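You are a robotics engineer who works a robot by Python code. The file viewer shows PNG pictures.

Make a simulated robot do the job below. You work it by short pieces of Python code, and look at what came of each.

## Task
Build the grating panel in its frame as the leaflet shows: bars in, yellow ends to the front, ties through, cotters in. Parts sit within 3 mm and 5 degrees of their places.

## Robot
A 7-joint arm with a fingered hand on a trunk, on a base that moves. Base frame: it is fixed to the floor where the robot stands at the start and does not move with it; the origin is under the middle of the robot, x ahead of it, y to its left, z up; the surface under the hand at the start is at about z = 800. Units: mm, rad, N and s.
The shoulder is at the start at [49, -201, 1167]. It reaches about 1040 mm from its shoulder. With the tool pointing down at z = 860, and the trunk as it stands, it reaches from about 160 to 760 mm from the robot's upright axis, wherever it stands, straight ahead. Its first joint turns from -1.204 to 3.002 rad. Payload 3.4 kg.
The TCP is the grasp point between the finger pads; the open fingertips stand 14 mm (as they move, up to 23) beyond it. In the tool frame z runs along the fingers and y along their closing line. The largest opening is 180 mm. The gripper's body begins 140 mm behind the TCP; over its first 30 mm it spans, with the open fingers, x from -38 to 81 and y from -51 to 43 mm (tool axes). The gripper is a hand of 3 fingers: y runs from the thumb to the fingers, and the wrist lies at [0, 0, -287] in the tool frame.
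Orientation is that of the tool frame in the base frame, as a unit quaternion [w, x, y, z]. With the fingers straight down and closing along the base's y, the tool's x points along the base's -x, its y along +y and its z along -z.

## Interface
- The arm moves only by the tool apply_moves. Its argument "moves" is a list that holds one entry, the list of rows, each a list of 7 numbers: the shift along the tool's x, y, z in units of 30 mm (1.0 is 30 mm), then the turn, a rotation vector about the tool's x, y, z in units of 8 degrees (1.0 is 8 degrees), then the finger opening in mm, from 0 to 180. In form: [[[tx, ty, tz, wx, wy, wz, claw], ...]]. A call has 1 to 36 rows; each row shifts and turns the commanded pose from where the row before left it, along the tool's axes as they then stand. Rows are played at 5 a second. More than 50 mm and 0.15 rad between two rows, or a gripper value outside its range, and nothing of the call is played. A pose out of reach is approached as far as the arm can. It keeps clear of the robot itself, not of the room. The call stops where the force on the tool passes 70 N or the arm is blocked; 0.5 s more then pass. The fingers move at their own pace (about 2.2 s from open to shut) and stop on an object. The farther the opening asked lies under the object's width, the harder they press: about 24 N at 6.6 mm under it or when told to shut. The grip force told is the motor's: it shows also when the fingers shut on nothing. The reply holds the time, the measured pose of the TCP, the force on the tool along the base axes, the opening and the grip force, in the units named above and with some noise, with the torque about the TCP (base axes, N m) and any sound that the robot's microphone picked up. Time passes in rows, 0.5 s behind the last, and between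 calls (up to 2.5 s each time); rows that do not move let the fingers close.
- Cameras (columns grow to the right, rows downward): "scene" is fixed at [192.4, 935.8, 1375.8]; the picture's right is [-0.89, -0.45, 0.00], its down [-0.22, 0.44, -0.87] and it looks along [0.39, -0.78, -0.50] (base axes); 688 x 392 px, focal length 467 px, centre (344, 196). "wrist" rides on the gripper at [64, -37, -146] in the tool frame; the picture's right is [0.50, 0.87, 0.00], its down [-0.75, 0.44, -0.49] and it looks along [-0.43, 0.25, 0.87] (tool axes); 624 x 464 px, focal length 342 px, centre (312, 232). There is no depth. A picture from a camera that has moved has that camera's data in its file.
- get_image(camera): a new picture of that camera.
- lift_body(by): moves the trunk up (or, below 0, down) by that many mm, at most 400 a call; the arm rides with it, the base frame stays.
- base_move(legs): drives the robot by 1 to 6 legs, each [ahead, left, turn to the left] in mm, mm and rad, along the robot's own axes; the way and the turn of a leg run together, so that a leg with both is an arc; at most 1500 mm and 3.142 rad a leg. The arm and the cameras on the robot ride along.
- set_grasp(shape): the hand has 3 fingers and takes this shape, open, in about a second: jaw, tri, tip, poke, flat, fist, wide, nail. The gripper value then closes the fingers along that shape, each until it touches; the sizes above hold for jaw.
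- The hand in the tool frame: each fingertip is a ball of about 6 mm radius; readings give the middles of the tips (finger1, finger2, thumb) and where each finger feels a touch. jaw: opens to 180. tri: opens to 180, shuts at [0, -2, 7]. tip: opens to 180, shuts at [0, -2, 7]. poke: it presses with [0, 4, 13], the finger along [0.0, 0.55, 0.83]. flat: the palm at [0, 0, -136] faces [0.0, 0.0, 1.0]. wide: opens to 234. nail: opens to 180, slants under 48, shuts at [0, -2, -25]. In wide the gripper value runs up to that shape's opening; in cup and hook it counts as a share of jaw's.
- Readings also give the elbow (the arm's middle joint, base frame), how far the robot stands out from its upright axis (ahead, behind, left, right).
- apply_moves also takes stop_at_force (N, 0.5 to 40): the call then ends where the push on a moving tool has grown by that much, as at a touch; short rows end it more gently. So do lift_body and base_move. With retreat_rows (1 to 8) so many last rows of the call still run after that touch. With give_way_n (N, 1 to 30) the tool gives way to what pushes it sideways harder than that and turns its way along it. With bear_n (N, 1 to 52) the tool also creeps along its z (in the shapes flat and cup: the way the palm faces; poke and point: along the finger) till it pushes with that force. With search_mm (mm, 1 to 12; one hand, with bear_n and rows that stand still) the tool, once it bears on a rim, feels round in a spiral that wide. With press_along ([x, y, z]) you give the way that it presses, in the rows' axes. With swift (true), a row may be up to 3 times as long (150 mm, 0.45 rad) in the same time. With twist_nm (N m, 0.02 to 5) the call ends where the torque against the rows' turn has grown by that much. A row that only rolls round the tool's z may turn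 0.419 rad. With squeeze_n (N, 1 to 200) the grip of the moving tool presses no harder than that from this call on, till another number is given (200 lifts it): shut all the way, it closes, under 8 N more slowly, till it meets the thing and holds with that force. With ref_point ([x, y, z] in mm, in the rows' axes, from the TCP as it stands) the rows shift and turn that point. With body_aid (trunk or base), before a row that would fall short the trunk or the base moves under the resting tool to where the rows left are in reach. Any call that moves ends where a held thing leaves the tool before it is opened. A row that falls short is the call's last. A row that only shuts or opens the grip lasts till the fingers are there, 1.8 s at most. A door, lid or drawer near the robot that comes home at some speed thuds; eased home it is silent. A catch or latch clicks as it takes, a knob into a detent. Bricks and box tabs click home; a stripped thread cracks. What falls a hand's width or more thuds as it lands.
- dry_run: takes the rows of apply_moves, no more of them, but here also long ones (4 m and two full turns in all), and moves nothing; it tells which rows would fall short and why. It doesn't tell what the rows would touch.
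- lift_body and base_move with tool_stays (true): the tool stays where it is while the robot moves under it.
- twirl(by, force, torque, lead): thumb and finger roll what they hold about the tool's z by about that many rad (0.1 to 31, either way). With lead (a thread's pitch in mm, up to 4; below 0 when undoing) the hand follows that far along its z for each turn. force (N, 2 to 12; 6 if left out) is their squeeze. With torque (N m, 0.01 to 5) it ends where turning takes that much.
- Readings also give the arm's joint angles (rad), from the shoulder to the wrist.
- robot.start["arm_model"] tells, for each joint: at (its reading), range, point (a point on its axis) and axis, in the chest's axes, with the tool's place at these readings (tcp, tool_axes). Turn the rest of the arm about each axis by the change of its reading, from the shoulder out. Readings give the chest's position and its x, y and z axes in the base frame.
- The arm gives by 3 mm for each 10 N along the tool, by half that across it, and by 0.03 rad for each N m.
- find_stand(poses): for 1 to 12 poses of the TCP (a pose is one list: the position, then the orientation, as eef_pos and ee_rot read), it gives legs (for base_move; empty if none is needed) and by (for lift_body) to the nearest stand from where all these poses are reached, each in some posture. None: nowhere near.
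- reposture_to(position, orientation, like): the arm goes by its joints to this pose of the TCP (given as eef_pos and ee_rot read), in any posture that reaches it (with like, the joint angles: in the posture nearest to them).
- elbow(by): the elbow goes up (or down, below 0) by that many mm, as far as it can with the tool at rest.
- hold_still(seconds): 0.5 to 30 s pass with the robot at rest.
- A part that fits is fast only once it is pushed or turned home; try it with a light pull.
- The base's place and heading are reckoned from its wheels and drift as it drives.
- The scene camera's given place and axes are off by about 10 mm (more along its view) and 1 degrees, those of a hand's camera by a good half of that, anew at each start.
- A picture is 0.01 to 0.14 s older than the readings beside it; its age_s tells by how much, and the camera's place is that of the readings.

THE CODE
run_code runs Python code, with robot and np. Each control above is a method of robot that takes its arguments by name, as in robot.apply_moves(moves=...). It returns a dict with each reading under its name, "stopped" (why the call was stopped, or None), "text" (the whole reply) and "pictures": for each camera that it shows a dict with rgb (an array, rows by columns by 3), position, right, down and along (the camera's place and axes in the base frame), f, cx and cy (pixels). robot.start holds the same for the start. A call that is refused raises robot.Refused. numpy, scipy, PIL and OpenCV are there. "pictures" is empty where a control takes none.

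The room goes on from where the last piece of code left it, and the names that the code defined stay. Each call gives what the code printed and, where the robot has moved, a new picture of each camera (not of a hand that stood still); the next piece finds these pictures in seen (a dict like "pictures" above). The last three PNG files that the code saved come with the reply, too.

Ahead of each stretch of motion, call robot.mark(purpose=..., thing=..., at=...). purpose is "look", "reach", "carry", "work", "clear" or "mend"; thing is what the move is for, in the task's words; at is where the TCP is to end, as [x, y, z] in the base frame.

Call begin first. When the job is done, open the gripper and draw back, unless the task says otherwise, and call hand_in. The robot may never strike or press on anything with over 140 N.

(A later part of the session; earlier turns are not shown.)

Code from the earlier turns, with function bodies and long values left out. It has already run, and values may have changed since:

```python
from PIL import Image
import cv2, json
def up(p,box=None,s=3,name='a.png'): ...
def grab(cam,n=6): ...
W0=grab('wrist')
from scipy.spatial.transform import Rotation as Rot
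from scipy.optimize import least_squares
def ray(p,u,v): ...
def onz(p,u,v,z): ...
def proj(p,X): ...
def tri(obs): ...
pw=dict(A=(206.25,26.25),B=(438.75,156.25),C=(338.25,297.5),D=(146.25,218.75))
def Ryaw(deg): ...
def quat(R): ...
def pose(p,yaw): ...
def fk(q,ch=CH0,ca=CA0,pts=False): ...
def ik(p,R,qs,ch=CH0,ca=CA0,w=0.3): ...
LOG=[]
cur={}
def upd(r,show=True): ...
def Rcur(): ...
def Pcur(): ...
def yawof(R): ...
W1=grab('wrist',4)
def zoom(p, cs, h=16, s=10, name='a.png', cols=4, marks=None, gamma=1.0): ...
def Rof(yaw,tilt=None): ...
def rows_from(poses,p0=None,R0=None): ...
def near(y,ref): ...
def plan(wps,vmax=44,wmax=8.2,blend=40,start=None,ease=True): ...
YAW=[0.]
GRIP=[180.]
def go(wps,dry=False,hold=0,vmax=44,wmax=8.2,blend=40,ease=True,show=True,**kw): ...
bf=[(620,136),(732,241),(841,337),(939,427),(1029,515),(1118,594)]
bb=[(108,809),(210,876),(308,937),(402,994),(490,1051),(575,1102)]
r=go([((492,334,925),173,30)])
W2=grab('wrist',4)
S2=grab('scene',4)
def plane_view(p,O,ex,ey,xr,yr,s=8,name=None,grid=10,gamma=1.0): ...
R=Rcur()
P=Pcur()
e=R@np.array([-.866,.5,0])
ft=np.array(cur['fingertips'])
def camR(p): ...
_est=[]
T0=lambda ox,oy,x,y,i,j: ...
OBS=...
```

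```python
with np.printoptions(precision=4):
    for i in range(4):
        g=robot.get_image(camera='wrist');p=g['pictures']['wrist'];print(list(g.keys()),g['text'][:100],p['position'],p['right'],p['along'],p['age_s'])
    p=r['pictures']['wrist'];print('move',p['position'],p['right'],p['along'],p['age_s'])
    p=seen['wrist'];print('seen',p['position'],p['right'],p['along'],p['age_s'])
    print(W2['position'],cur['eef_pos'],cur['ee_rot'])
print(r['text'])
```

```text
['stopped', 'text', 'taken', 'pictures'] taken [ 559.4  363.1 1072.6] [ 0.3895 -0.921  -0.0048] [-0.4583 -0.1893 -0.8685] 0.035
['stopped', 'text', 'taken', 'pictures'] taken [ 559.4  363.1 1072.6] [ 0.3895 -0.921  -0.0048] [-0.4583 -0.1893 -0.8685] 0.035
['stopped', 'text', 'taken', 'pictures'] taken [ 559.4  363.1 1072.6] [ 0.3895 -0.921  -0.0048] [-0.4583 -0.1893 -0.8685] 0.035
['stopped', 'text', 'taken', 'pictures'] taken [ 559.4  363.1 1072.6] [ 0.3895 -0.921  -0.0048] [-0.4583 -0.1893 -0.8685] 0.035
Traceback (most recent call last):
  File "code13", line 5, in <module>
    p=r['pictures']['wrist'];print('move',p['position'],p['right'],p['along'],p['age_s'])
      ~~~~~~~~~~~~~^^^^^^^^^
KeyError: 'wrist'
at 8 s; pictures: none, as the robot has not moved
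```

```python
print(r['text']); print(seen['wrist']['position'], seen['wrist']['right'])
TC0=np.array([64.1,-37.,-146.5]); 
_r=np.array([.5,.8660,0]);_a=np.array([-.4264,.2462,.8704]);_a/=np.linalg.norm(_a);RC0=np.stack([_r,np.cross(_a,_r),_a],1)
def toolpose(p):
    Rt=Rot.from_matrix(camR(p)@RC0.T).as_matrix(); return p['position']-Rt@TC0,Rt
for p in (W0,W1,W2): 
    a,b=toolpose(p);print(a,yawof(b),np.degrees(b[:2,2]))
VIEWS=dict(W0=W0,W1=W1,W2=W2)
def mkcam(P,Rt,cal,f=None):
    Rc=Rt@RC0@Rot.from_rotvec(cal[3:6]).as_matrix()
    return dict(position=P+Rt@(TC0+cal[:3]),right=Rc[:,0],down=Rc[:,1],along=Rc[:,2],f=341.6*(1+(cal[6] if len(cal)>6 else 0)),cx=312.,cy=232.)
names=sorted({k for o in OBS.values() for k in o})
X0={}
for n in names:
    ob=[(VIEWS[v],*o[n]) for v,o in OBS.items() if n in o]
    X0[n]=onz(*ob[0],872 if n in 'ABCD' else 808 if n[0]=='r' else 848)
def unpack(x):
    cal=x[:6];base=x[6:9];dv=x[9:27].reshape(3,6);X=dict(zip(names,x[27:].reshape(-1,3)));return cal,base,dv,X
def res(x):
    cal,base,dv,X=unpack(x);out=[]
    for i,(v,o) in enumerate(OBS.items()):
        P,Rt=toolpose(VIEWS[v])
        if v=='W0':
            Rb=Rot.from_euler('z',base[2]).as_matrix();P=Rb@P+[base[0],base[1],0];Rt=Rb@Rt
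        c=mkcam(P+dv[i,:3],Rot.from_rotvec(dv[i,3:]).as_matrix()@Rt,cal)
        for n,uv in o.items(): out+=list((proj(c,X[n])-uv)/.4)
        out+=list(dv[i,:3]/.6)+list(dv[i,3:]/.002)
    c=mkcam(np.zeros(3),np.eye(3),cal)
    out+=list((proj(c,[-18.1,10.4,7.6])-[306.4,250.6])/.8)+list((proj(c,[-83.3,48.1,6.7])-[308.2,352.4])/.8)
    for uv in [(305.4,324),(304.6,441)]: 
        d=ray(c,*uv);Xp=c['position']+d*(150 if uv[1]<400 else 120);out.append(Xp@[.5,.866,0]/.3)
    out+=list(cal[:3]/5)+list(cal[3:]/.012)+list(base/[4,4,.006])
    zs=[X[n][2] for n in names if n[0] in 'by'];out+=list((np.array(zs)-np.mean(zs))/.3)
    zs=[X[n][2] for n in 'ABCD'];out+=list((np.array(zs)-np.mean(zs))/.1)
    out+=[(X['A']-X['B'])@(X['C']-X['B'])/200/.2]+list((X['A']+X['C']-X['B']-X['D'])/.2)+[(X['rkf'][2]-X['rkb'][2])/.1]
    return np.array(out)
x=np.r_[np.zeros(27),np.concatenate([X0[n] for n in names])]
s=least_squares(res,x,loss='soft_l1',x_scale='jac');cal,base,dv,X=unpack(s.x)
cov=np.linalg.inv(s.jac.T@s.jac);sd=np.sqrt(np.diag(cov))
with np.printoptions(precision=4): print(cal,sd[:6],base,sd[6:9]);print(dv)
for n in names: print(n,X[n])
print(s.fun.round(1))
print(np.linalg.norm(X['A']-X['B']),np.linalg.norm(X['C']-X['B']),np.linalg.norm(X['b1f']-X['b1b']))
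```

```text
clock: 8.3
eef_pos: [492.2, 334.5, 926.1]
ee_rot: [-0.001, 0.998, -0.062, -0.003]
force: [-0.2, 0.0, 0.1]
torque: [0.02, 0.0, 0.0]
gripper_width: 29.0
grip_force: 0.0
shape: jaw
fingertips: [[18.8, 10.6, 8.2], [-18.1, 10.1, 7.6], [0.1, -20.9, 6.7]]
joint angles: [1.665, 0.276, -1.466, 1.66, -1.557, 1.677, -0.066]
elbow: [455.8, -17.4, 1177.2]
joints allow a turn about the tool's z of: [3.142, -2.793]
trunk travel left (down, up): [-275.0, 267.0]
robot x, y, heading: [28.7, 262.1, -0.008]
stands out: [571.0, 266.0, 257.0, 342.0]
chest position: [62.0, 258.0, 1172.2]
chest axes: [[0.9956, -0.0053, -0.0939], [0.0056, 1.0, 0.0022], [0.0939, -0.0027, 0.9956]]
[ 559.4  363.1 1072.6] [ 0.39 -0.92 -0.  ]
[ 439.54   60.09 1056.43] -0.06632259408625059 [ 0.04 -0.02]
[ 469.62  319.28 1057.71] -0.33622007196069 [-0.07  0.14]
[490.42 334.7  926.4 ] 172.92534537607125 [-0.32  0.17]
[2.0004 1.7295 3.8247 0.0011 0.0004 0.0015] [0.9326 0.8417 1.0175 0.0027 0.0035 0.0053] [0.4866 2.8823 0.0005] [1.7995 2.3477 0.0026]
[[ 0.0109  0.0528  0.3849  0.0009 -0.0003 -0.0002]
 [ 0.1503 -0.2518 -0.1416 -0.001  -0.0002  0.0004]
 [-0.1623  0.1882 -0.1958  0.0003 -0.0003 -0.0003]]
A [408.68 -50.78 875.04]
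B [398.48 184.72 875.04]
C [596.96 193.34 875.04]
D [607.14 -42.16 875.03]
b1b [596.71 320.84 847.51]
b1f [379.79 348.93 847.66]
b2b [602.18 357.13 847.48]
b2f [384.8  384.98 847.46]
b3b [606.65 393.06 847.4 ]
b3f [389.   421.64 847.46]
b4b [611.21 429.64 847.49]
b4f [393.51 457.59 847.46]
b5b [615.94 465.72 847.47]
b5f [398.82 493.3  847.47]
b6b [620.25 501.58 847.46]
b6f [403.29 529.86 847.46]
rkb [595.78 296.12 809.86]
rkf [375.58 324.76 809.85]
y1 [413.3  344.93 847.3 ]
y2 [568.36 361.27 847.38]
y4 [427.52 453.27 847.48]
[ 0.  -0.  -0.   0.1  0.1 -0.  -0.2  0.4 -0.2 -0.6 -0.1 -0.9 -0.  -0.3  0.5  0.8 -0.5  0.2 -0.4  0.5 -0.  -0.   1.1  0.1  0.   0.1  0.6  0.5 -0.1
 -0.1 -0.3 -0.3 -0.1 -0.  -0.  -0.  -0.  -0.  -0.2 -0.3  0.   0.   0.1  0.5  0.   0.2 -0.4 -0.4  0.4 -0.3  0.4 -0.5  0.  -0.  -0.2 -0.4  0.4  0.2
 -0.3 -1.  -0.4  0.9  0.3  0.   0.3  2.6  0.3 -0.4 -0.2 -0.5 -0.1  0.2 -0.5 -0.8 -0.1  0.  -0.2 -0.1  0.2  0.3  0.2 -0.1 -0.2 -0.1 -0.2 -0.3 -0.2
  1.3  2.3 -0.1 -0.3  0.3 -0.3  0.1 -0.2 -0.1  0.8 -0.3 -0.2  0.2 -1.   0.8  0.4  0.3  0.8  0.1  0.   0.1  0.1  0.7  0.1  0.2  0.7  0.  -0.  -0.2
 -0.   0.1 -0.   0.   0.   0.  -0.  -0.5 -0.3  0.1  0.   0.   0.  -0.1 -0.1  0.2 -0.   0.  -0.1]
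235.72134462214447 198.6726434125032 218.72690540971703
at 8 s; pictures: none, as the robot has not moved
```

```python
CAL=cal.copy()
POSE={}
def look(name=None,n=4):
    p=grab('wrist',n); P,Rt=toolpose(p); c=mkcam(P,Rt,CAL); c.update(rgb=p['rgb'],P=P,Rt=Rt,read=(Pcur(),Rcur()),tips=np.array(cur['fingertips']))
    print('cam-derived TCP',P,'yaw %.2f'%yawof(Rt),'tilt',np.degrees(Rt[:2,2]))
    if name: POSE[name]=c
    return c
for n,p in VIEWS.items():
    P,Rt=toolpose(p);c=mkcam(P,Rt,CAL);c.update(rgb=p['rgb'],P=P,Rt=Rt);POSE[n]=c
def tcp_for(center,yaw,off,z):
    p=np.array([center[0],center[1],0.])-Ryaw(yaw)@np.array([off[0],off[1],0.]);p[2]=z;return p
c6=(X['b6f']+X['b6b'])/2
t=tcp_for(c6,172.6,(0,-4.5),890);print(t)
robot.mark(purpose='reach',thing='first bar',at=[float(t[0]),float(t[1]),849])
r=go([(t,172.6,20)])
W3=look('W3');up(W3,None,2,'a.png');S3=grab('scene',4);up(S3,(190,160,430,392),5,'b.png')
```

```text
[511.19 511.26 890.  ]
t 9.9 pos [511.1, 512.1, 888.7] yaw 173.00 tilt [ 0.1  -0.24] F [0.2, 0.4, -0.6] T [-0.01, -0.02, -0.02] w 18.6 gf 0.0 stop None
    fingertips: [[14.4, 8.7, 7.5], [-13.3, 7.8, 8.0], [-0.5, -17.0, 8.8]] | joint angles: [1.639, -0.19, -1.52, 1.131, -1.621, 1.614, -0.133] | joints allow a turn about the tool's z of: [3.142, -2.793]
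cam-derived TCP [510.74 511.7  889.91] yaw 172.76 tilt [ 0.15 -0.19]
at 10 s; pictures: scene, wrist, a.png, b.png
```

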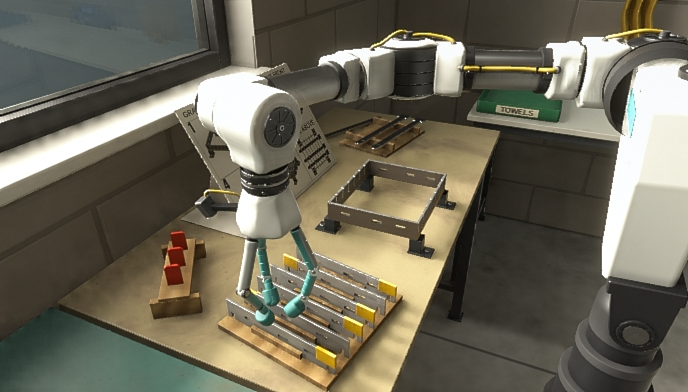

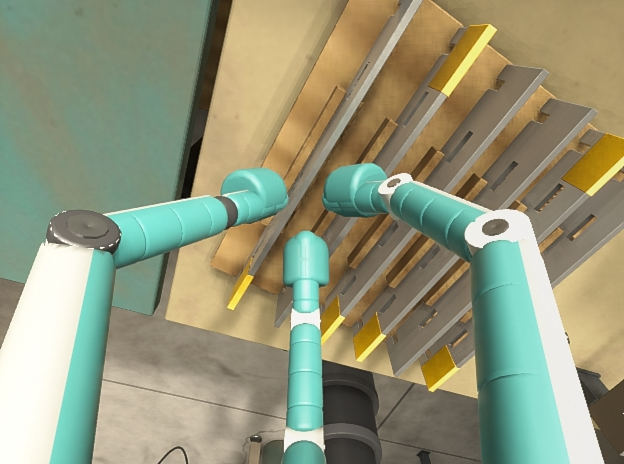

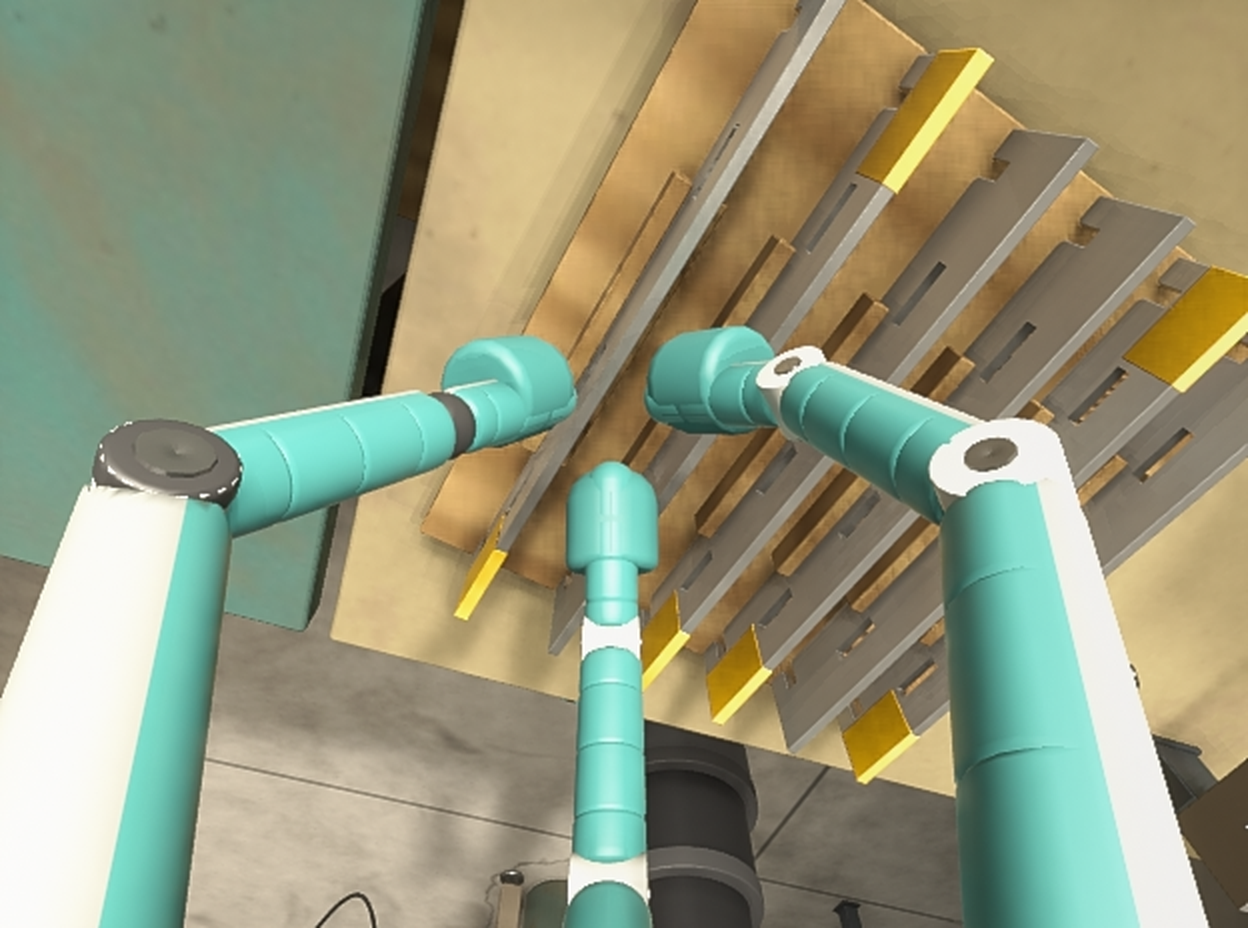

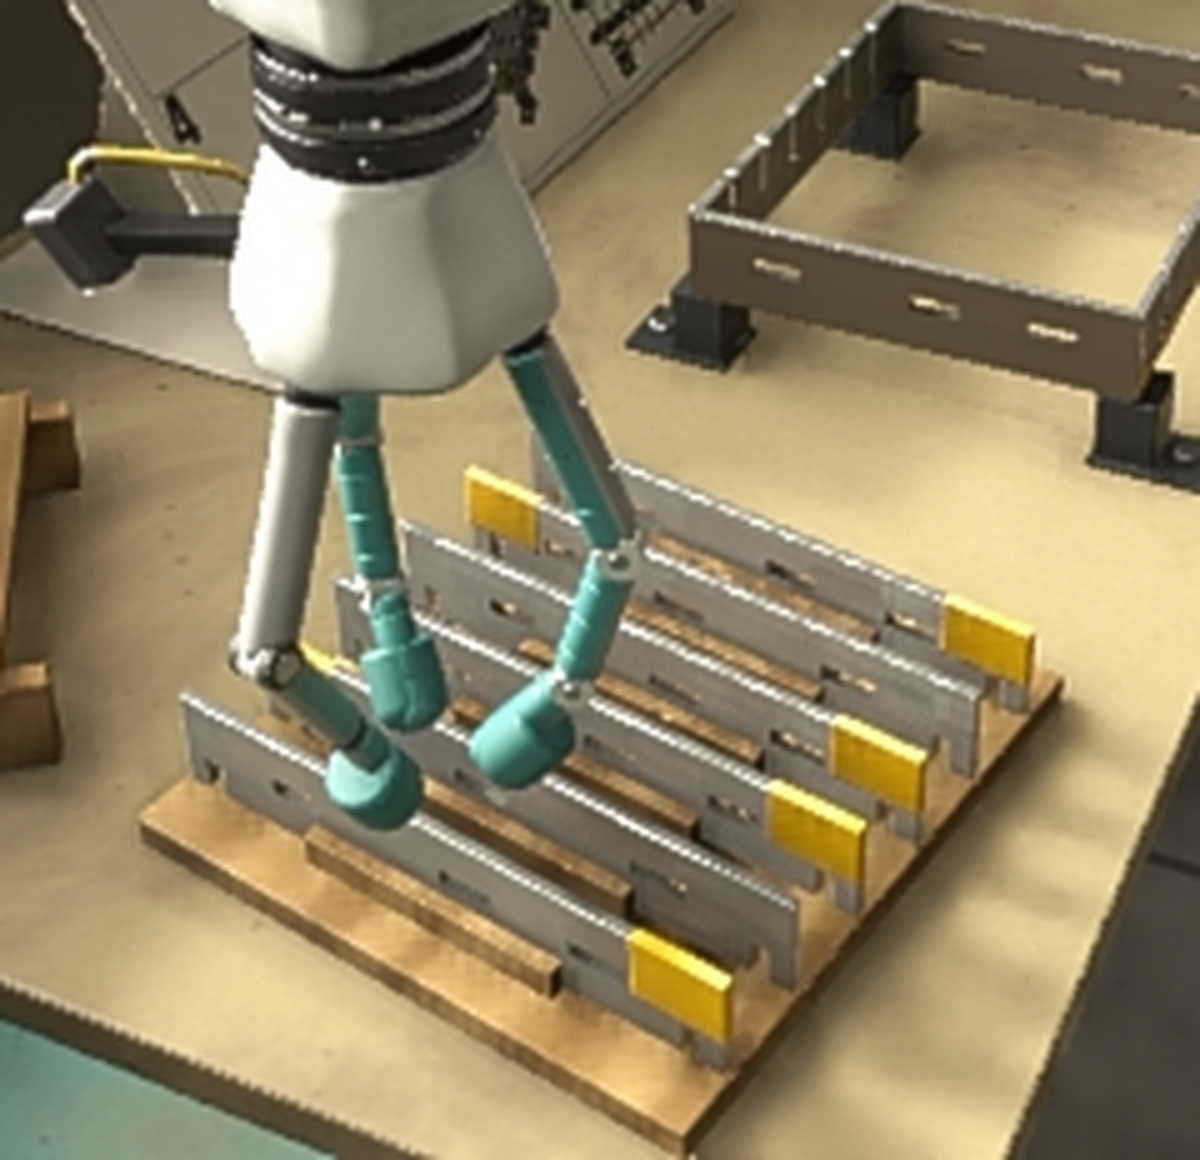

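```python
def stack(ims,name,horiz=False):
    if horiz:
        o=Image.new('RGB',(sum(i.width+4 for i in ims),max(i.height for i in ims)));x=0
        for i in ims:o.paste(i,(x,0));x+=i.width+4
    else:
        o=Image.new('RGB',(max(i.width for i in ims),sum(i.height+4 for i in ims)));y=0
        for i in ims:o.paste(i,(0,y));y+=i.height+4
    o.save(name)
EZ=np.array([0,0,1.])
def axes(yaw): a=np.radians(yaw);return np.array([np.cos(a),np.sin(a),0]),np.array([-np.sin(a),np.cos(a),0])
ex,ey=axes(-7.4)
ims=[]
for k in (4,3,2):
    c=(X['b%df'%k]+X['b%db'%k])/2
    ims.append(plane_view(W3,c+2*ey,ex,-EZ,(-118,118),(-5,45),6))
c=(X['b5f']+X['b5b'])/2
ims.append(plane_view(POSE['W2'],c-2*ey,ex,-EZ,(-118,118),(-5,45),6))
stack(ims,'a.png')
plane_view(W3,c6,ex,-ey,(-120,120),(-15,195),6,'b.png')
```

```text
at 10 s; pictures: a.png, b.png
```

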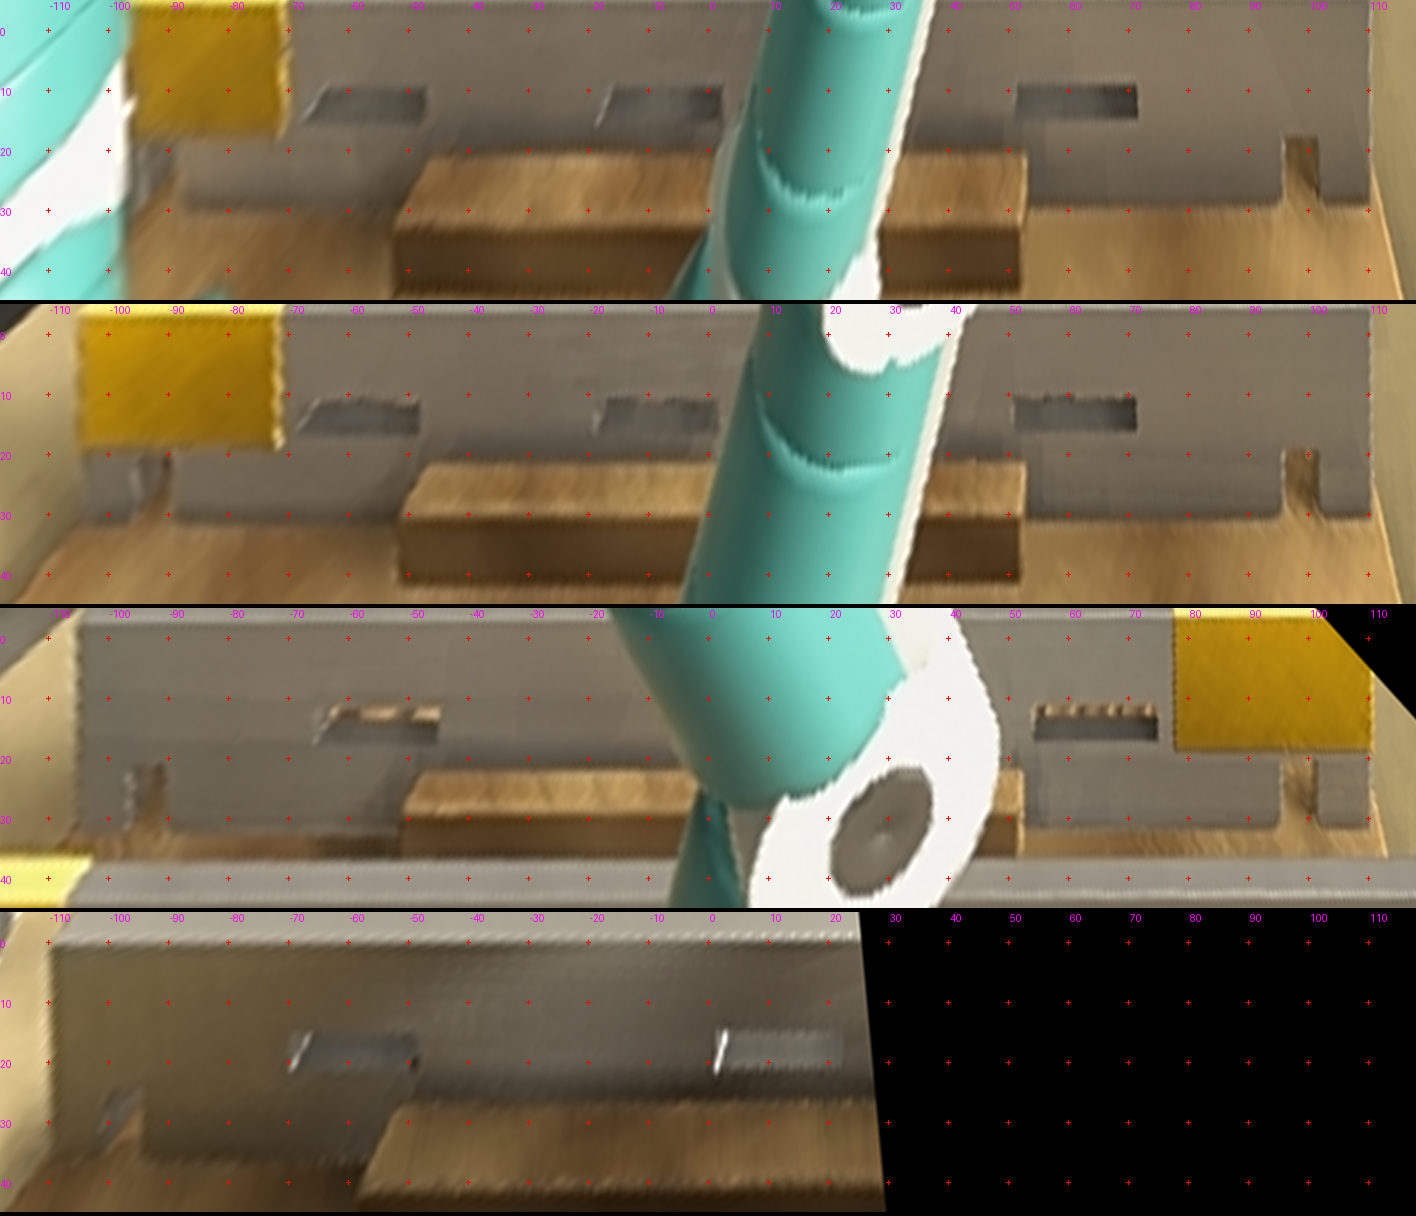

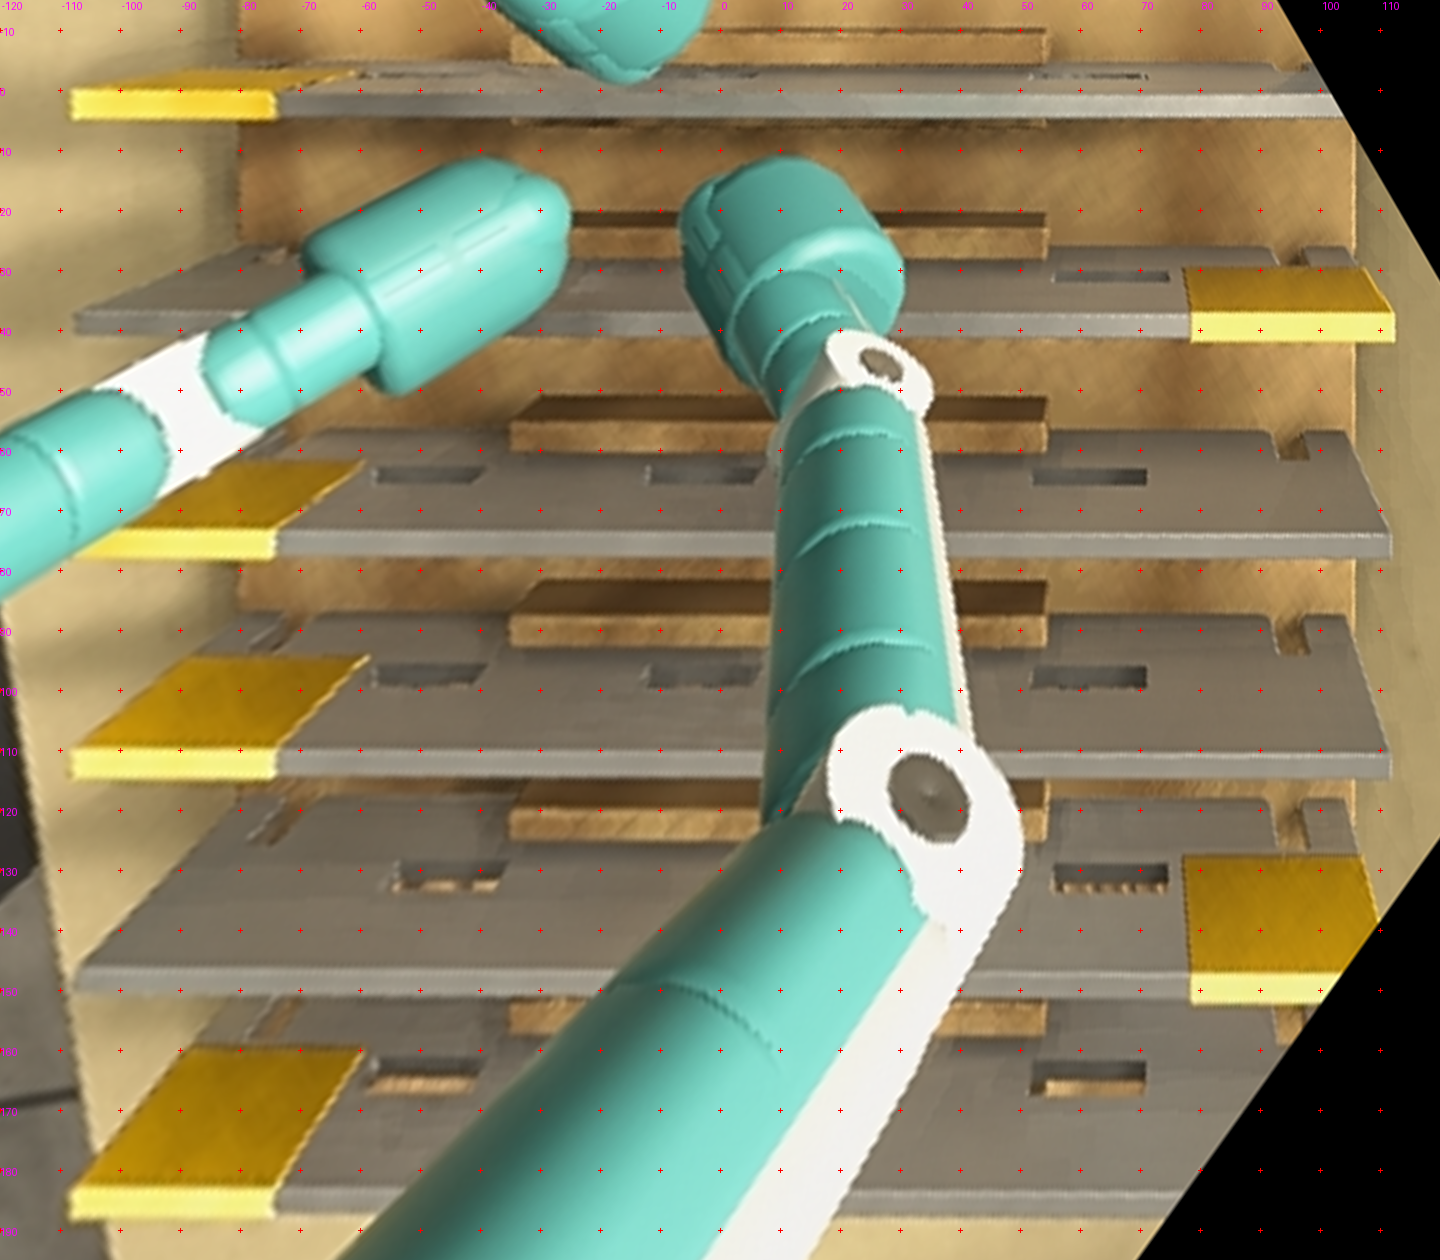

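```python
from scipy.ndimage import map_coordinates, gaussian_filter, binary_dilation
from PIL import ImageDraw
def handmask(rgb):
    f=rgb.astype(float);teal=(f[...,1]>f[...,0]*1.18+4)&(f[...,2]>f[...,0]*1.1)
    m=Image.new('L',(624,464),0);d=ImageDraw.Draw(m)
    d.polygon([(0,464),(0,350),(40,240),(45,208),(100,205),(215,190),(245,195),(245,228),(125,275),(105,464)],fill=1)
    d.polygon([(470,464),(460,260),(380,210),(370,185),(395,170),(415,172),(495,205),(535,215),(610,464)],fill=1)
    d.rectangle([283,295,328,464],fill=1)
    return binary_dilation(teal|(np.array(m)>0),iterations=3)
def edge_meas(c,A,B,step=3.,rng=3.,mask=None,pol=0,thr=6):
    a,b=proj(c,A),proj(c,B);L=np.linalg.norm(b-a)
    if (A-c['position'])@c['along']<20 or (B-c['position'])@c['along']<20: return None
    n=max(2,int(L/step));t=(np.arange(n)+.5)/n
    Xs=A+t[:,None]*(B-A);uv=proj(c,Xs);d=(b-a)/max(L,1e-6);nr=np.array([-d[1],d[0]])
    ok=(uv[:,0]>3)&(uv[:,0]<c['rgb'].shape[1]-3)&(uv[:,1]>3)&(uv[:,1]<c['rgb'].shape[0]-3)
    if mask is not None: ok[ok]&=~mask[uv[ok,1].astype(int),uv[ok,0].astype(int)]
    if not ok.any(): return None
    t=t[ok];uv=uv[ok];ss=np.arange(-rng-.5,rng+.51,.25)
    if 'fl' not in c: c['fl']=[gaussian_filter(c['rgb'][...,k].astype(float),.5) for k in range(3)]
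    prof=0
    for o in ((-1,0,1) if L>8 else (0,)):
        Q=uv[:,None,:]+ss[None,:,None]*nr+o*d-.5
        prof=prof+np.stack([map_coordinates(f,[Q[...,1],Q[...,0]],order=1,mode='nearest') for f in c['fl']],-1)/(3 if L>8 else 1)
    g=(prof[:,4:]-prof[:,:-4]);sm=ss[2:-2];G=np.linalg.norm(g,axis=-1)/1.7
    if pol: G=G*(np.sign(g.sum(-1))==pol)
    Gw=G*np.exp(-.5*(sm/(rng*.9))**2)
    pk=np.zeros_like(G,bool);pk[:,1:-1]=(G[:,1:-1]>=G[:,:-2])&(G[:,1:-1]>G[:,2:])
    i=np.argmax(Gw*pk,1);k=np.arange(len(i));good=pk[k,i]&(G[k,i]>thr);i=np.clip(i,1,len(sm)-2)
    y0,y1,y2=G[k,i-1],G[k,i],G[k,i+1];off=sm[i]+.25*np.clip(.5*(y0-y2)/np.minimum(y0-2*y1+y2,-1e-6),-1,1)
    if not good.any(): return None
    return t[good],(uv+off[:,None]*nr)[good],nr
def edgefit(c,segs,x0,prior,rngs=(4,3,2,1.5,1.5),mask='hand',name=None,verbose=True,extra=None,scale=2):
    x=np.array(x0,float);x0=x.copy();prior=np.array(prior,float)
    m=handmask(c['rgb']) if isinstance(mask,str) else mask
    if extra is not None: m=m|extra if m is not None else extra
    for rg in rngs:
        Sg=np.array(segs(x));I=[];T=[];U=[];N=[]
        for i,(A,B) in enumerate(Sg):
            e=edge_meas(c,A,B,rng=rg,mask=m)
            if e is not None: I+=[i]*len(e[0]);T+=list(e[0]);U+=list(e[1]);N+=[e[2]]*len(e[0])
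        I,T,U,N=map(np.array,(I,T,U,N))
        def f(x):
            Sg=np.array(segs(x));Xs=Sg[I,0]+T[:,None]*(Sg[I,1]-Sg[I,0])
            rr=((proj(c,Xs)-U)*N).sum(1)/.5
            return np.r_[np.sign(rr)*np.sqrt(np.log1p(rr**2)),(x-x0)/prior]
        s=least_squares(f,x,x_scale=prior);x=s.x
    Sg=np.array(segs(x));Xs=Sg[I,0]+T[:,None]*(Sg[I,1]-Sg[I,0]);rr=((proj(c,Xs)-U)*N).sum(1)
    sd=np.sqrt(np.diag(np.linalg.pinv(s.jac.T@s.jac)))
    if verbose: print('fit',x,'sd',sd,'n',len(rr),'med|r| %.2f'%np.median(abs(rr)))
    if name: draw(c,Sg,name,U,scale)
    return x
def draw(c,Sg,name,U=None,s=2,box=None):
    im=Image.fromarray(c['rgb']).resize((c['rgb'].shape[1]*s,c['rgb'].shape[0]*s),Image.BICUBIC);d=ImageDraw.Draw(im)
    for A,B in Sg:
        if (A-c['position'])@c['along']>20 and (B-c['position'])@c['along']>20: d.line([tuple(proj(c,A)*s),tuple(proj(c,B)*s)],fill=(255,0,0))
    if U is not None:
        for u in U: d.point(tuple(u*s),fill=(0,0,255))
    if box: im=im.crop([b*s for b in box])
    im.save(name)
BL=220.;BH=36.;BT=4.
def bar_segs(O,ex,ey,ez,cam,ysign=-1,side=True):
    # O: middle of the top face; yellow end at ysign*ex
    S=[];L=BL/2;h=BT/2
    F=lambda x,y,z:O+ysign*-1*x*ex+y*ey+z*ez
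    for s in (-1,1):
        S.append((F(-75,s*h,0),F(L-1,s*h,0)));S.append((F(-L+1,s*(h+.45),.2),F(-78,s*(h+.45),.2)))
    S+=[(F(L,-1.5,0),F(L,1.5,0)),(F(-L-.2,-1.8,.2),F(-L-.2,1.8,.2)),(F(-76.3,-1.6,.2),F(-76.3,1.6,.2))]
    if side:
        s=np.sign((cam-O)@ey);y=s*h
        S+=[(F(-76.3,y+s*.4,-1),F(-76.3,y+s*.4,-21)),(F(-L+1,y+s*.4,-22),F(-78,y+s*.4,-22)),(F(L,y,-2),F(L,y,-34)),(F(-92,y,-BH),F(-56,y,-BH)),(F(56,y,-BH),F(92,y,-BH))]
    return S
YS={1:-1,2:1,3:-1,4:-1,5:1,6:-1}
def rack_segs(c,ks,dy=None):
    def f(x):
        ex,ey=axes(x[3]);S=[]
        for k in ks: S+=bar_segs(x[:3]+(k-6)*x[4]*ey,ex,ey,EZ,c['position'],YS[k],side=False)
        return S
    return f
ex,ey=axes(-7.4)
xr=edgefit(W3,rack_segs(W3,[1,2,3,4,5,6]),np.r_[c6+1.7*ex-2.3*ey,-7.4,36.7],[5,5,.5,1,.5],name='a.png')
def fitbar(c,k,guess,yaw):
    def f(x):
        ex,ey=axes(x[3]);return bar_segs(x[:3],ex,ey,EZ,c['position'],YS[k],side=False)
    return edgefit(c,f,np.r_[guess,yaw],[3,3,.02,1],rngs=(3,2,1.5))
for k in range(1,7): fitbar(W3,k,xr[:3]+(k-6)*xr[4]*axes(xr[3])[1],xr[3])
print(W3['Rt'].T@(xr[:3]-W3['P']))
```

```text
fit [513.84 512.9  847.46  -7.54  36.6 ] sd [0.06 0.03 0.13 0.01 0.03] n 923 med|r| 0.20
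fit [489.95 331.48 847.46  -7.63] sd [0.28 0.08 0.02 0.06] n 80 med|r| 0.34
fit [494.65 367.73 847.46  -7.71] sd [0.19 0.06 0.02 0.04] n 132 med|r| 0.28
fit [499.5  404.04 847.46  -7.55] sd [0.13 0.04 0.02 0.03] n 180 med|r| 0.26
fit [504.16 440.39 847.46  -7.53] sd [0.13 0.04 0.02 0.03] n 179 med|r| 0.15
fit [509.03 476.71 847.46  -7.61] sd [0.1  0.05 0.02 0.03] n 134 med|r| 0.10
fit [513.86 512.86 847.46  -7.49] sd [0.23 0.04 0.02 0.02] n 214 med|r| 0.12
[ 2.79 -1.7  42.45]
at 10 s; pictures: a.png
```

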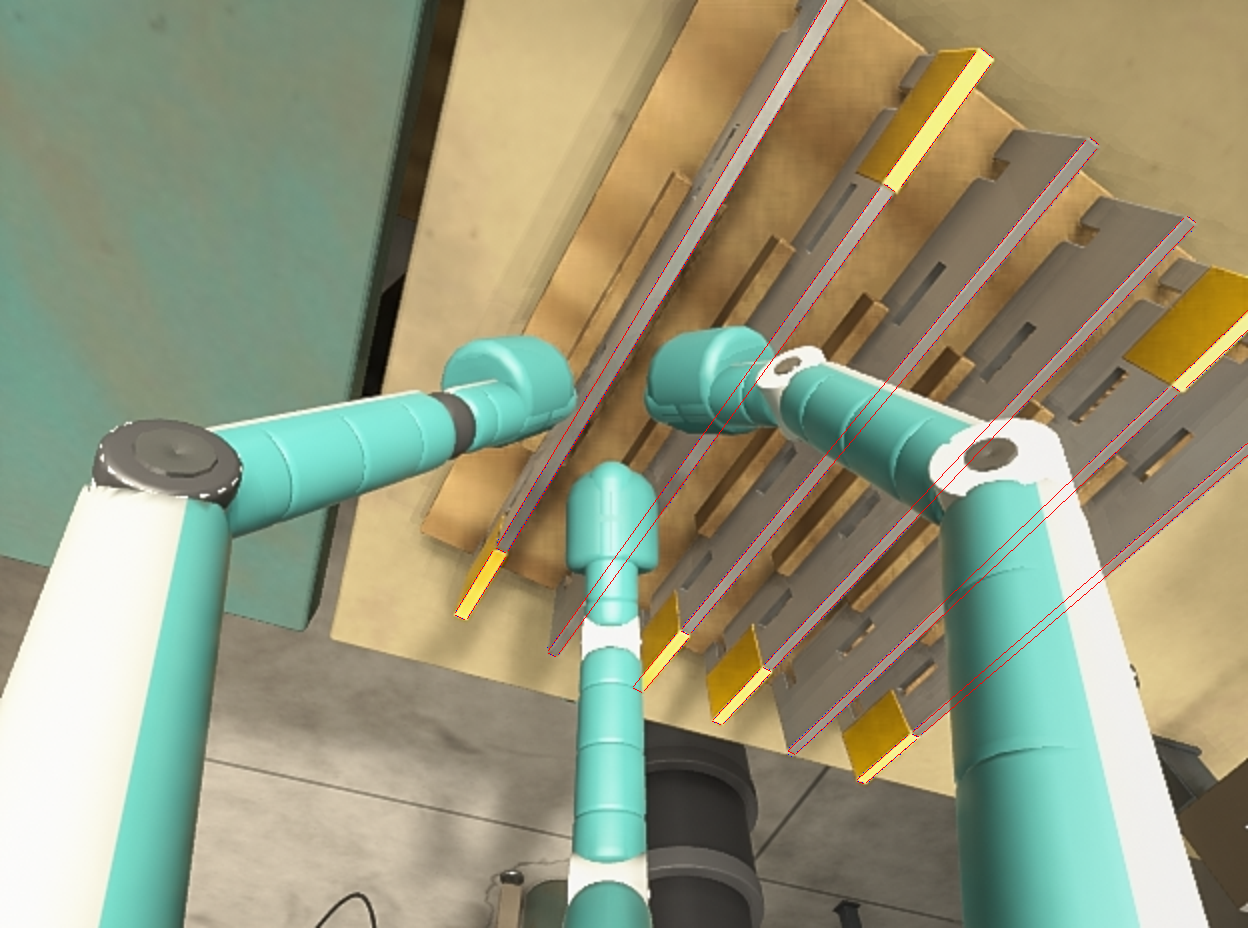

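```python
BEL=[W3['P'].copy(),W3['Rt'].copy()]
def look(name=None,n=4,setbel=True):
    p=grab('wrist',n); P,Rt=toolpose(p); c=mkcam(P,Rt,CAL); c.update(rgb=p['rgb'],P=P,Rt=Rt,read=(Pcur(),Rcur()),tips=np.array(cur['fingertips']),bel=(BEL[0].copy(),BEL[1].copy()))
    print('cam TCP',P,'yaw %.2f'%yawof(Rt),'tilt',np.degrees(Rt[:2,2]),'minus belief',P-BEL[0],np.degrees(Rot.from_matrix(Rt@BEL[1].T).as_rotvec()))
    if setbel: BEL[0]=P.copy();BEL[1]=Rt.copy()
    if name: POSE[name]=c
    return c
def belstart():
    R=BEL[1]; y0=near(yawof(R),YAW[0]); t0=np.degrees(Rot.from_matrix(R@Ryaw(y0).T).as_rotvec())
    return np.r_[BEL[0],y0,GRIP[0],t0]
def go(wps,dry=False,hold=0,vmax=44,wmax=8.2,blend=40,ease=True,show=True,tail=None,**kw):
    poses,end=plan(wps,vmax,wmax,blend,start=belstart(),ease=ease); rows=rows_from(poses,BEL[0],BEL[1])
    rows+= [[0,0,0,0,0,0,rows[-1][6]]]*hold
    if tail: rows+=tail
    if dry:
        print(len(rows),'rows');r=robot.dry_run(moves=[rows[:36]]);print(r['text']);return r
    w=rows[-1][6]
    while rows:
        r=upd(robot.apply_moves(moves=[rows[:36]],**kw),show); rows=rows[36:]
        if r['stopped']: break
    YAW[0]=end[3];GRIP[0]=w
    if r['stopped']: BEL[0]=Pcur();BEL[1]=Rcur()
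    else: BEL[0]=poses[-1][0].copy();BEL[1]=poses[-1][1].copy()
    return r
def grip(w,n=1,**kw):
    r=upd(robot.apply_moves(moves=[[[0,0,0,0,0,0,w]]*n],**kw));GRIP[0]=w;return r
t=tcp_for((513.86,512.86),172.5,(0,-4.5),849)
r=go([((t[0],t[1],874),172.5,20),(t,172.5,20)],blend=8,vmax=12,stop_at_force=5)
if not r['stopped']:
    Wa=look('g6a',setbel=False)
    grip(0,2)
    W4=look('W4',setbel=False);stack([up(Wa,(200,120,420,330),3),up(W4,(200,120,420,330),3)],'a.png',True)
    up(grab('scene',4),(220,280,350,380),8,'b.png')
```

```text
t 12.1 pos [512.0, 509.0, 848.6] yaw 172.55 tilt [ 0.11 -0.01] F [-0.8, 0.3, -0.3] T [0.04, 0.02, 0.03] w 18.7 gf 0.0 stop None
    fingertips: [[14.4, 8.7, 7.5], [-13.3, 7.8, 8.0], [-0.5, -17.0, 8.8]] | joint angles: [1.585, -0.18, -1.56, 1.136, -1.656, 1.56, -0.127] | joints allow a turn about the tool's z of: [3.142, -2.793]
cam TCP [512.64 509.06 849.55] yaw 172.46 tilt [ 0.25 -0.11] minus belief [-0.63  0.66  0.55] [-0.11 -0.25 -0.04]
t 14.3 pos [512.3, 509.0, 848.3] yaw 172.55 tilt [ 0.11 -0.01] F [0.7, 1.4, -0.7] T [0.0, 0.0, -0.01] w 3.3 gf 24.2 stop None
    mean force: [0.02, 0.56, 0.04] | fingertips: [[1.6, 3.3, 6.3], [-2.0, 3.1, 4.5], [0.1, -6.5, 6.0]] | touch: [[1.9, 1.6, 7.1], [-0.8, 1.6, 6.0], [-0.4, -4.3, 5.6]] | joint angles: [1.585, -0.178, -1.56, 1.138, -1.656, 1.56, -0.127] | joints allow a turn about the tool's z of: [3.142, -2.793]
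cam TCP [512.89 509.04 849.26] yaw 172.47 tilt [ 0.23 -0.07] minus belief [-0.38  0.64  0.26] [-0.07 -0.23 -0.03]
at 14 s; pictures: scene, wrist, a.png, b.png
```

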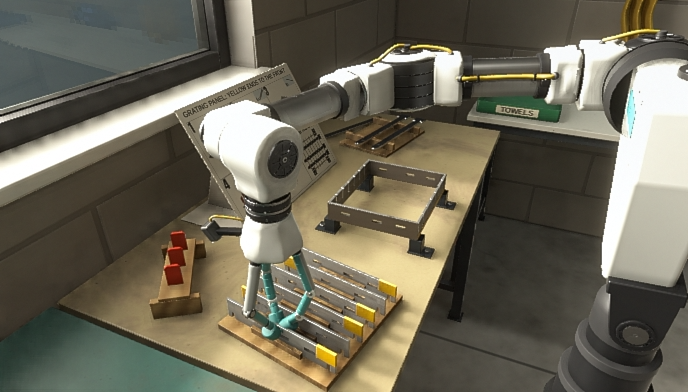

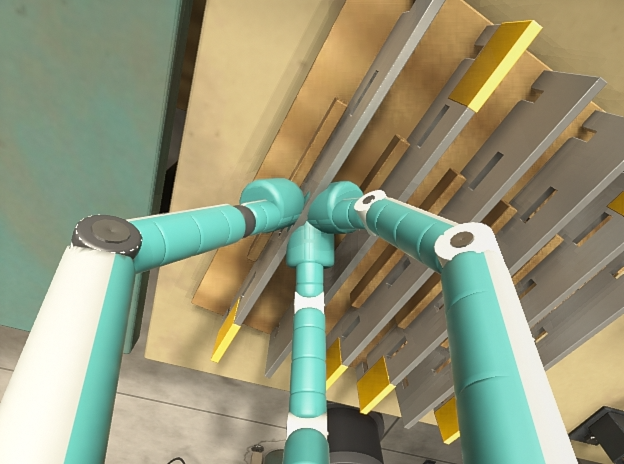

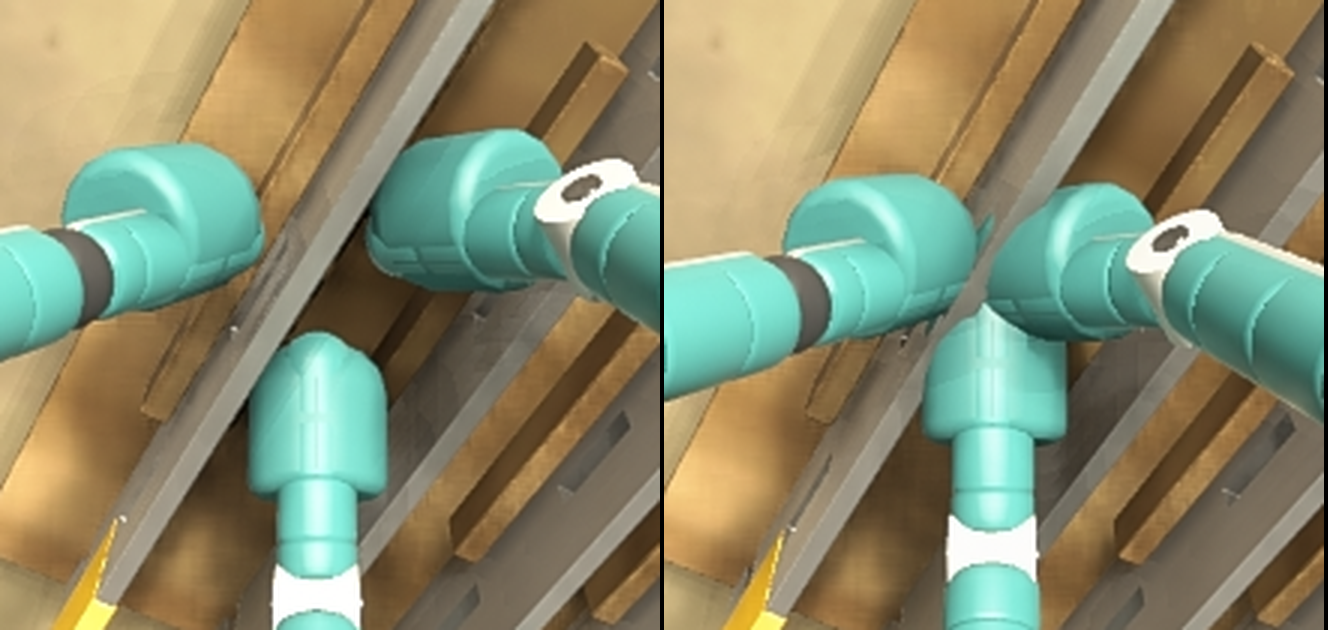

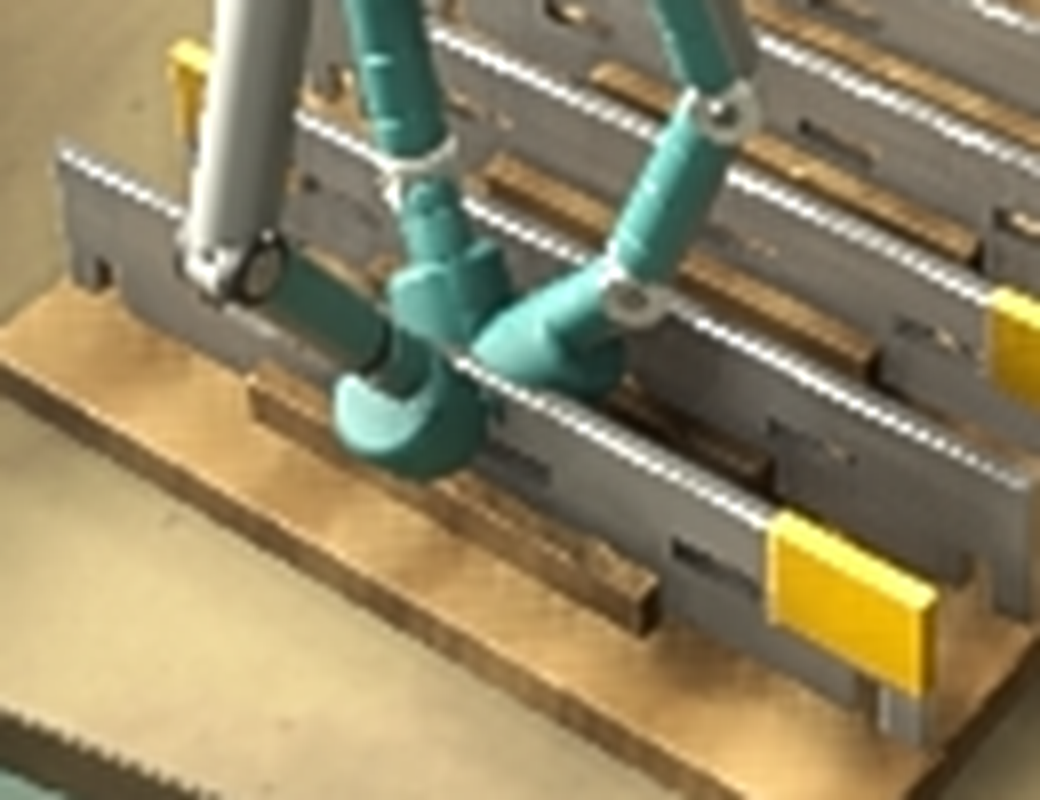

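```python
def inhand(c,ysign,x0=None,name=None,verbose=True,prior=(3,3,3,6,3,3),side=True):
    # bar pose in the tool frame: top-middle xyz, rotvec(deg); ysign: yellow end at ysign*tool x
    ct=mkcam(np.zeros(3),np.eye(3),CAL);ct['rgb']=c['rgb']
    def f(x):
        R=Rot.from_rotvec(np.radians(x[3:6])).as_matrix()
        return bar_segs(x[:3],R[:,0],R[:,1],-R[:,2],ct['position'],ysign,side=side)
    return edgefit(ct,f,[0,-2,1.5,0,0,0] if x0 is None else x0,prior,rngs=(5,4,3,2,1.5,1.5),name=name,verbose=verbose)
inhand(Wa,-1,[0,-4.5,1.5,0,0,0]);inhand(W4,-1)
p=BEL[0].copy()
robot.mark(purpose='carry',thing='first bar',at=[508,-11,880])
r=go([((p[0],p[1],925),172.5,0)],vmax=25,hold=2)
W5=look('W5');xb=inhand(W5,-1,name='a.png')
up(grab('scene',4),(190,200,400,392),6,'b.png')
```

```text
fit [ 1.36 -4.1   0.45  0.13 -0.28 -0.18] sd [0.95 0.21 0.95 0.11 0.37 0.08] n 328 med|r| 0.17
fit [ 1.27 -2.31 -0.3   1.67 -1.05 -0.11] sd [0.96 0.22 0.95 0.13 0.36 0.09] n 297 med|r| 0.19
t 16.7 pos [512.4, 507.3, 925.3] yaw 172.55 tilt [ 0.11 -0.12] F [-0.2, -0.5, -2.7] T [0.0, 0.0, 0.02] w 3.3 gf 24.0 stop None
    mean force: [-0.17, -0.21, -2.64] | fingertips: [[2.3, 3.7, 5.9], [-2.6, 4.0, 4.8], [0.1, -6.5, 6.0]] | touch: [[1.0, 1.9, 7.5], -, [1.1, -4.0, 6.2]] | joint angles: [1.689, -0.182, -1.487, 1.138, -1.587, 1.653, -0.124] | joints allow a turn about the tool's z of: [3.142, -2.793]
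cam TCP [510.45 508.02 926.2 ] yaw 172.37 tilt [ 0.12 -0.09] minus belief [-2.82 -0.38  1.2 ] [-0.09 -0.12 -0.13]
fit [ 0.05 -1.77  1.94  1.01 -2.43  0.19] sd [0.97 0.21 0.91 0.12 0.35 0.08] n 299 med|r| 0.15
at 17 s; pictures: scene, wrist, a.png, b.png
```

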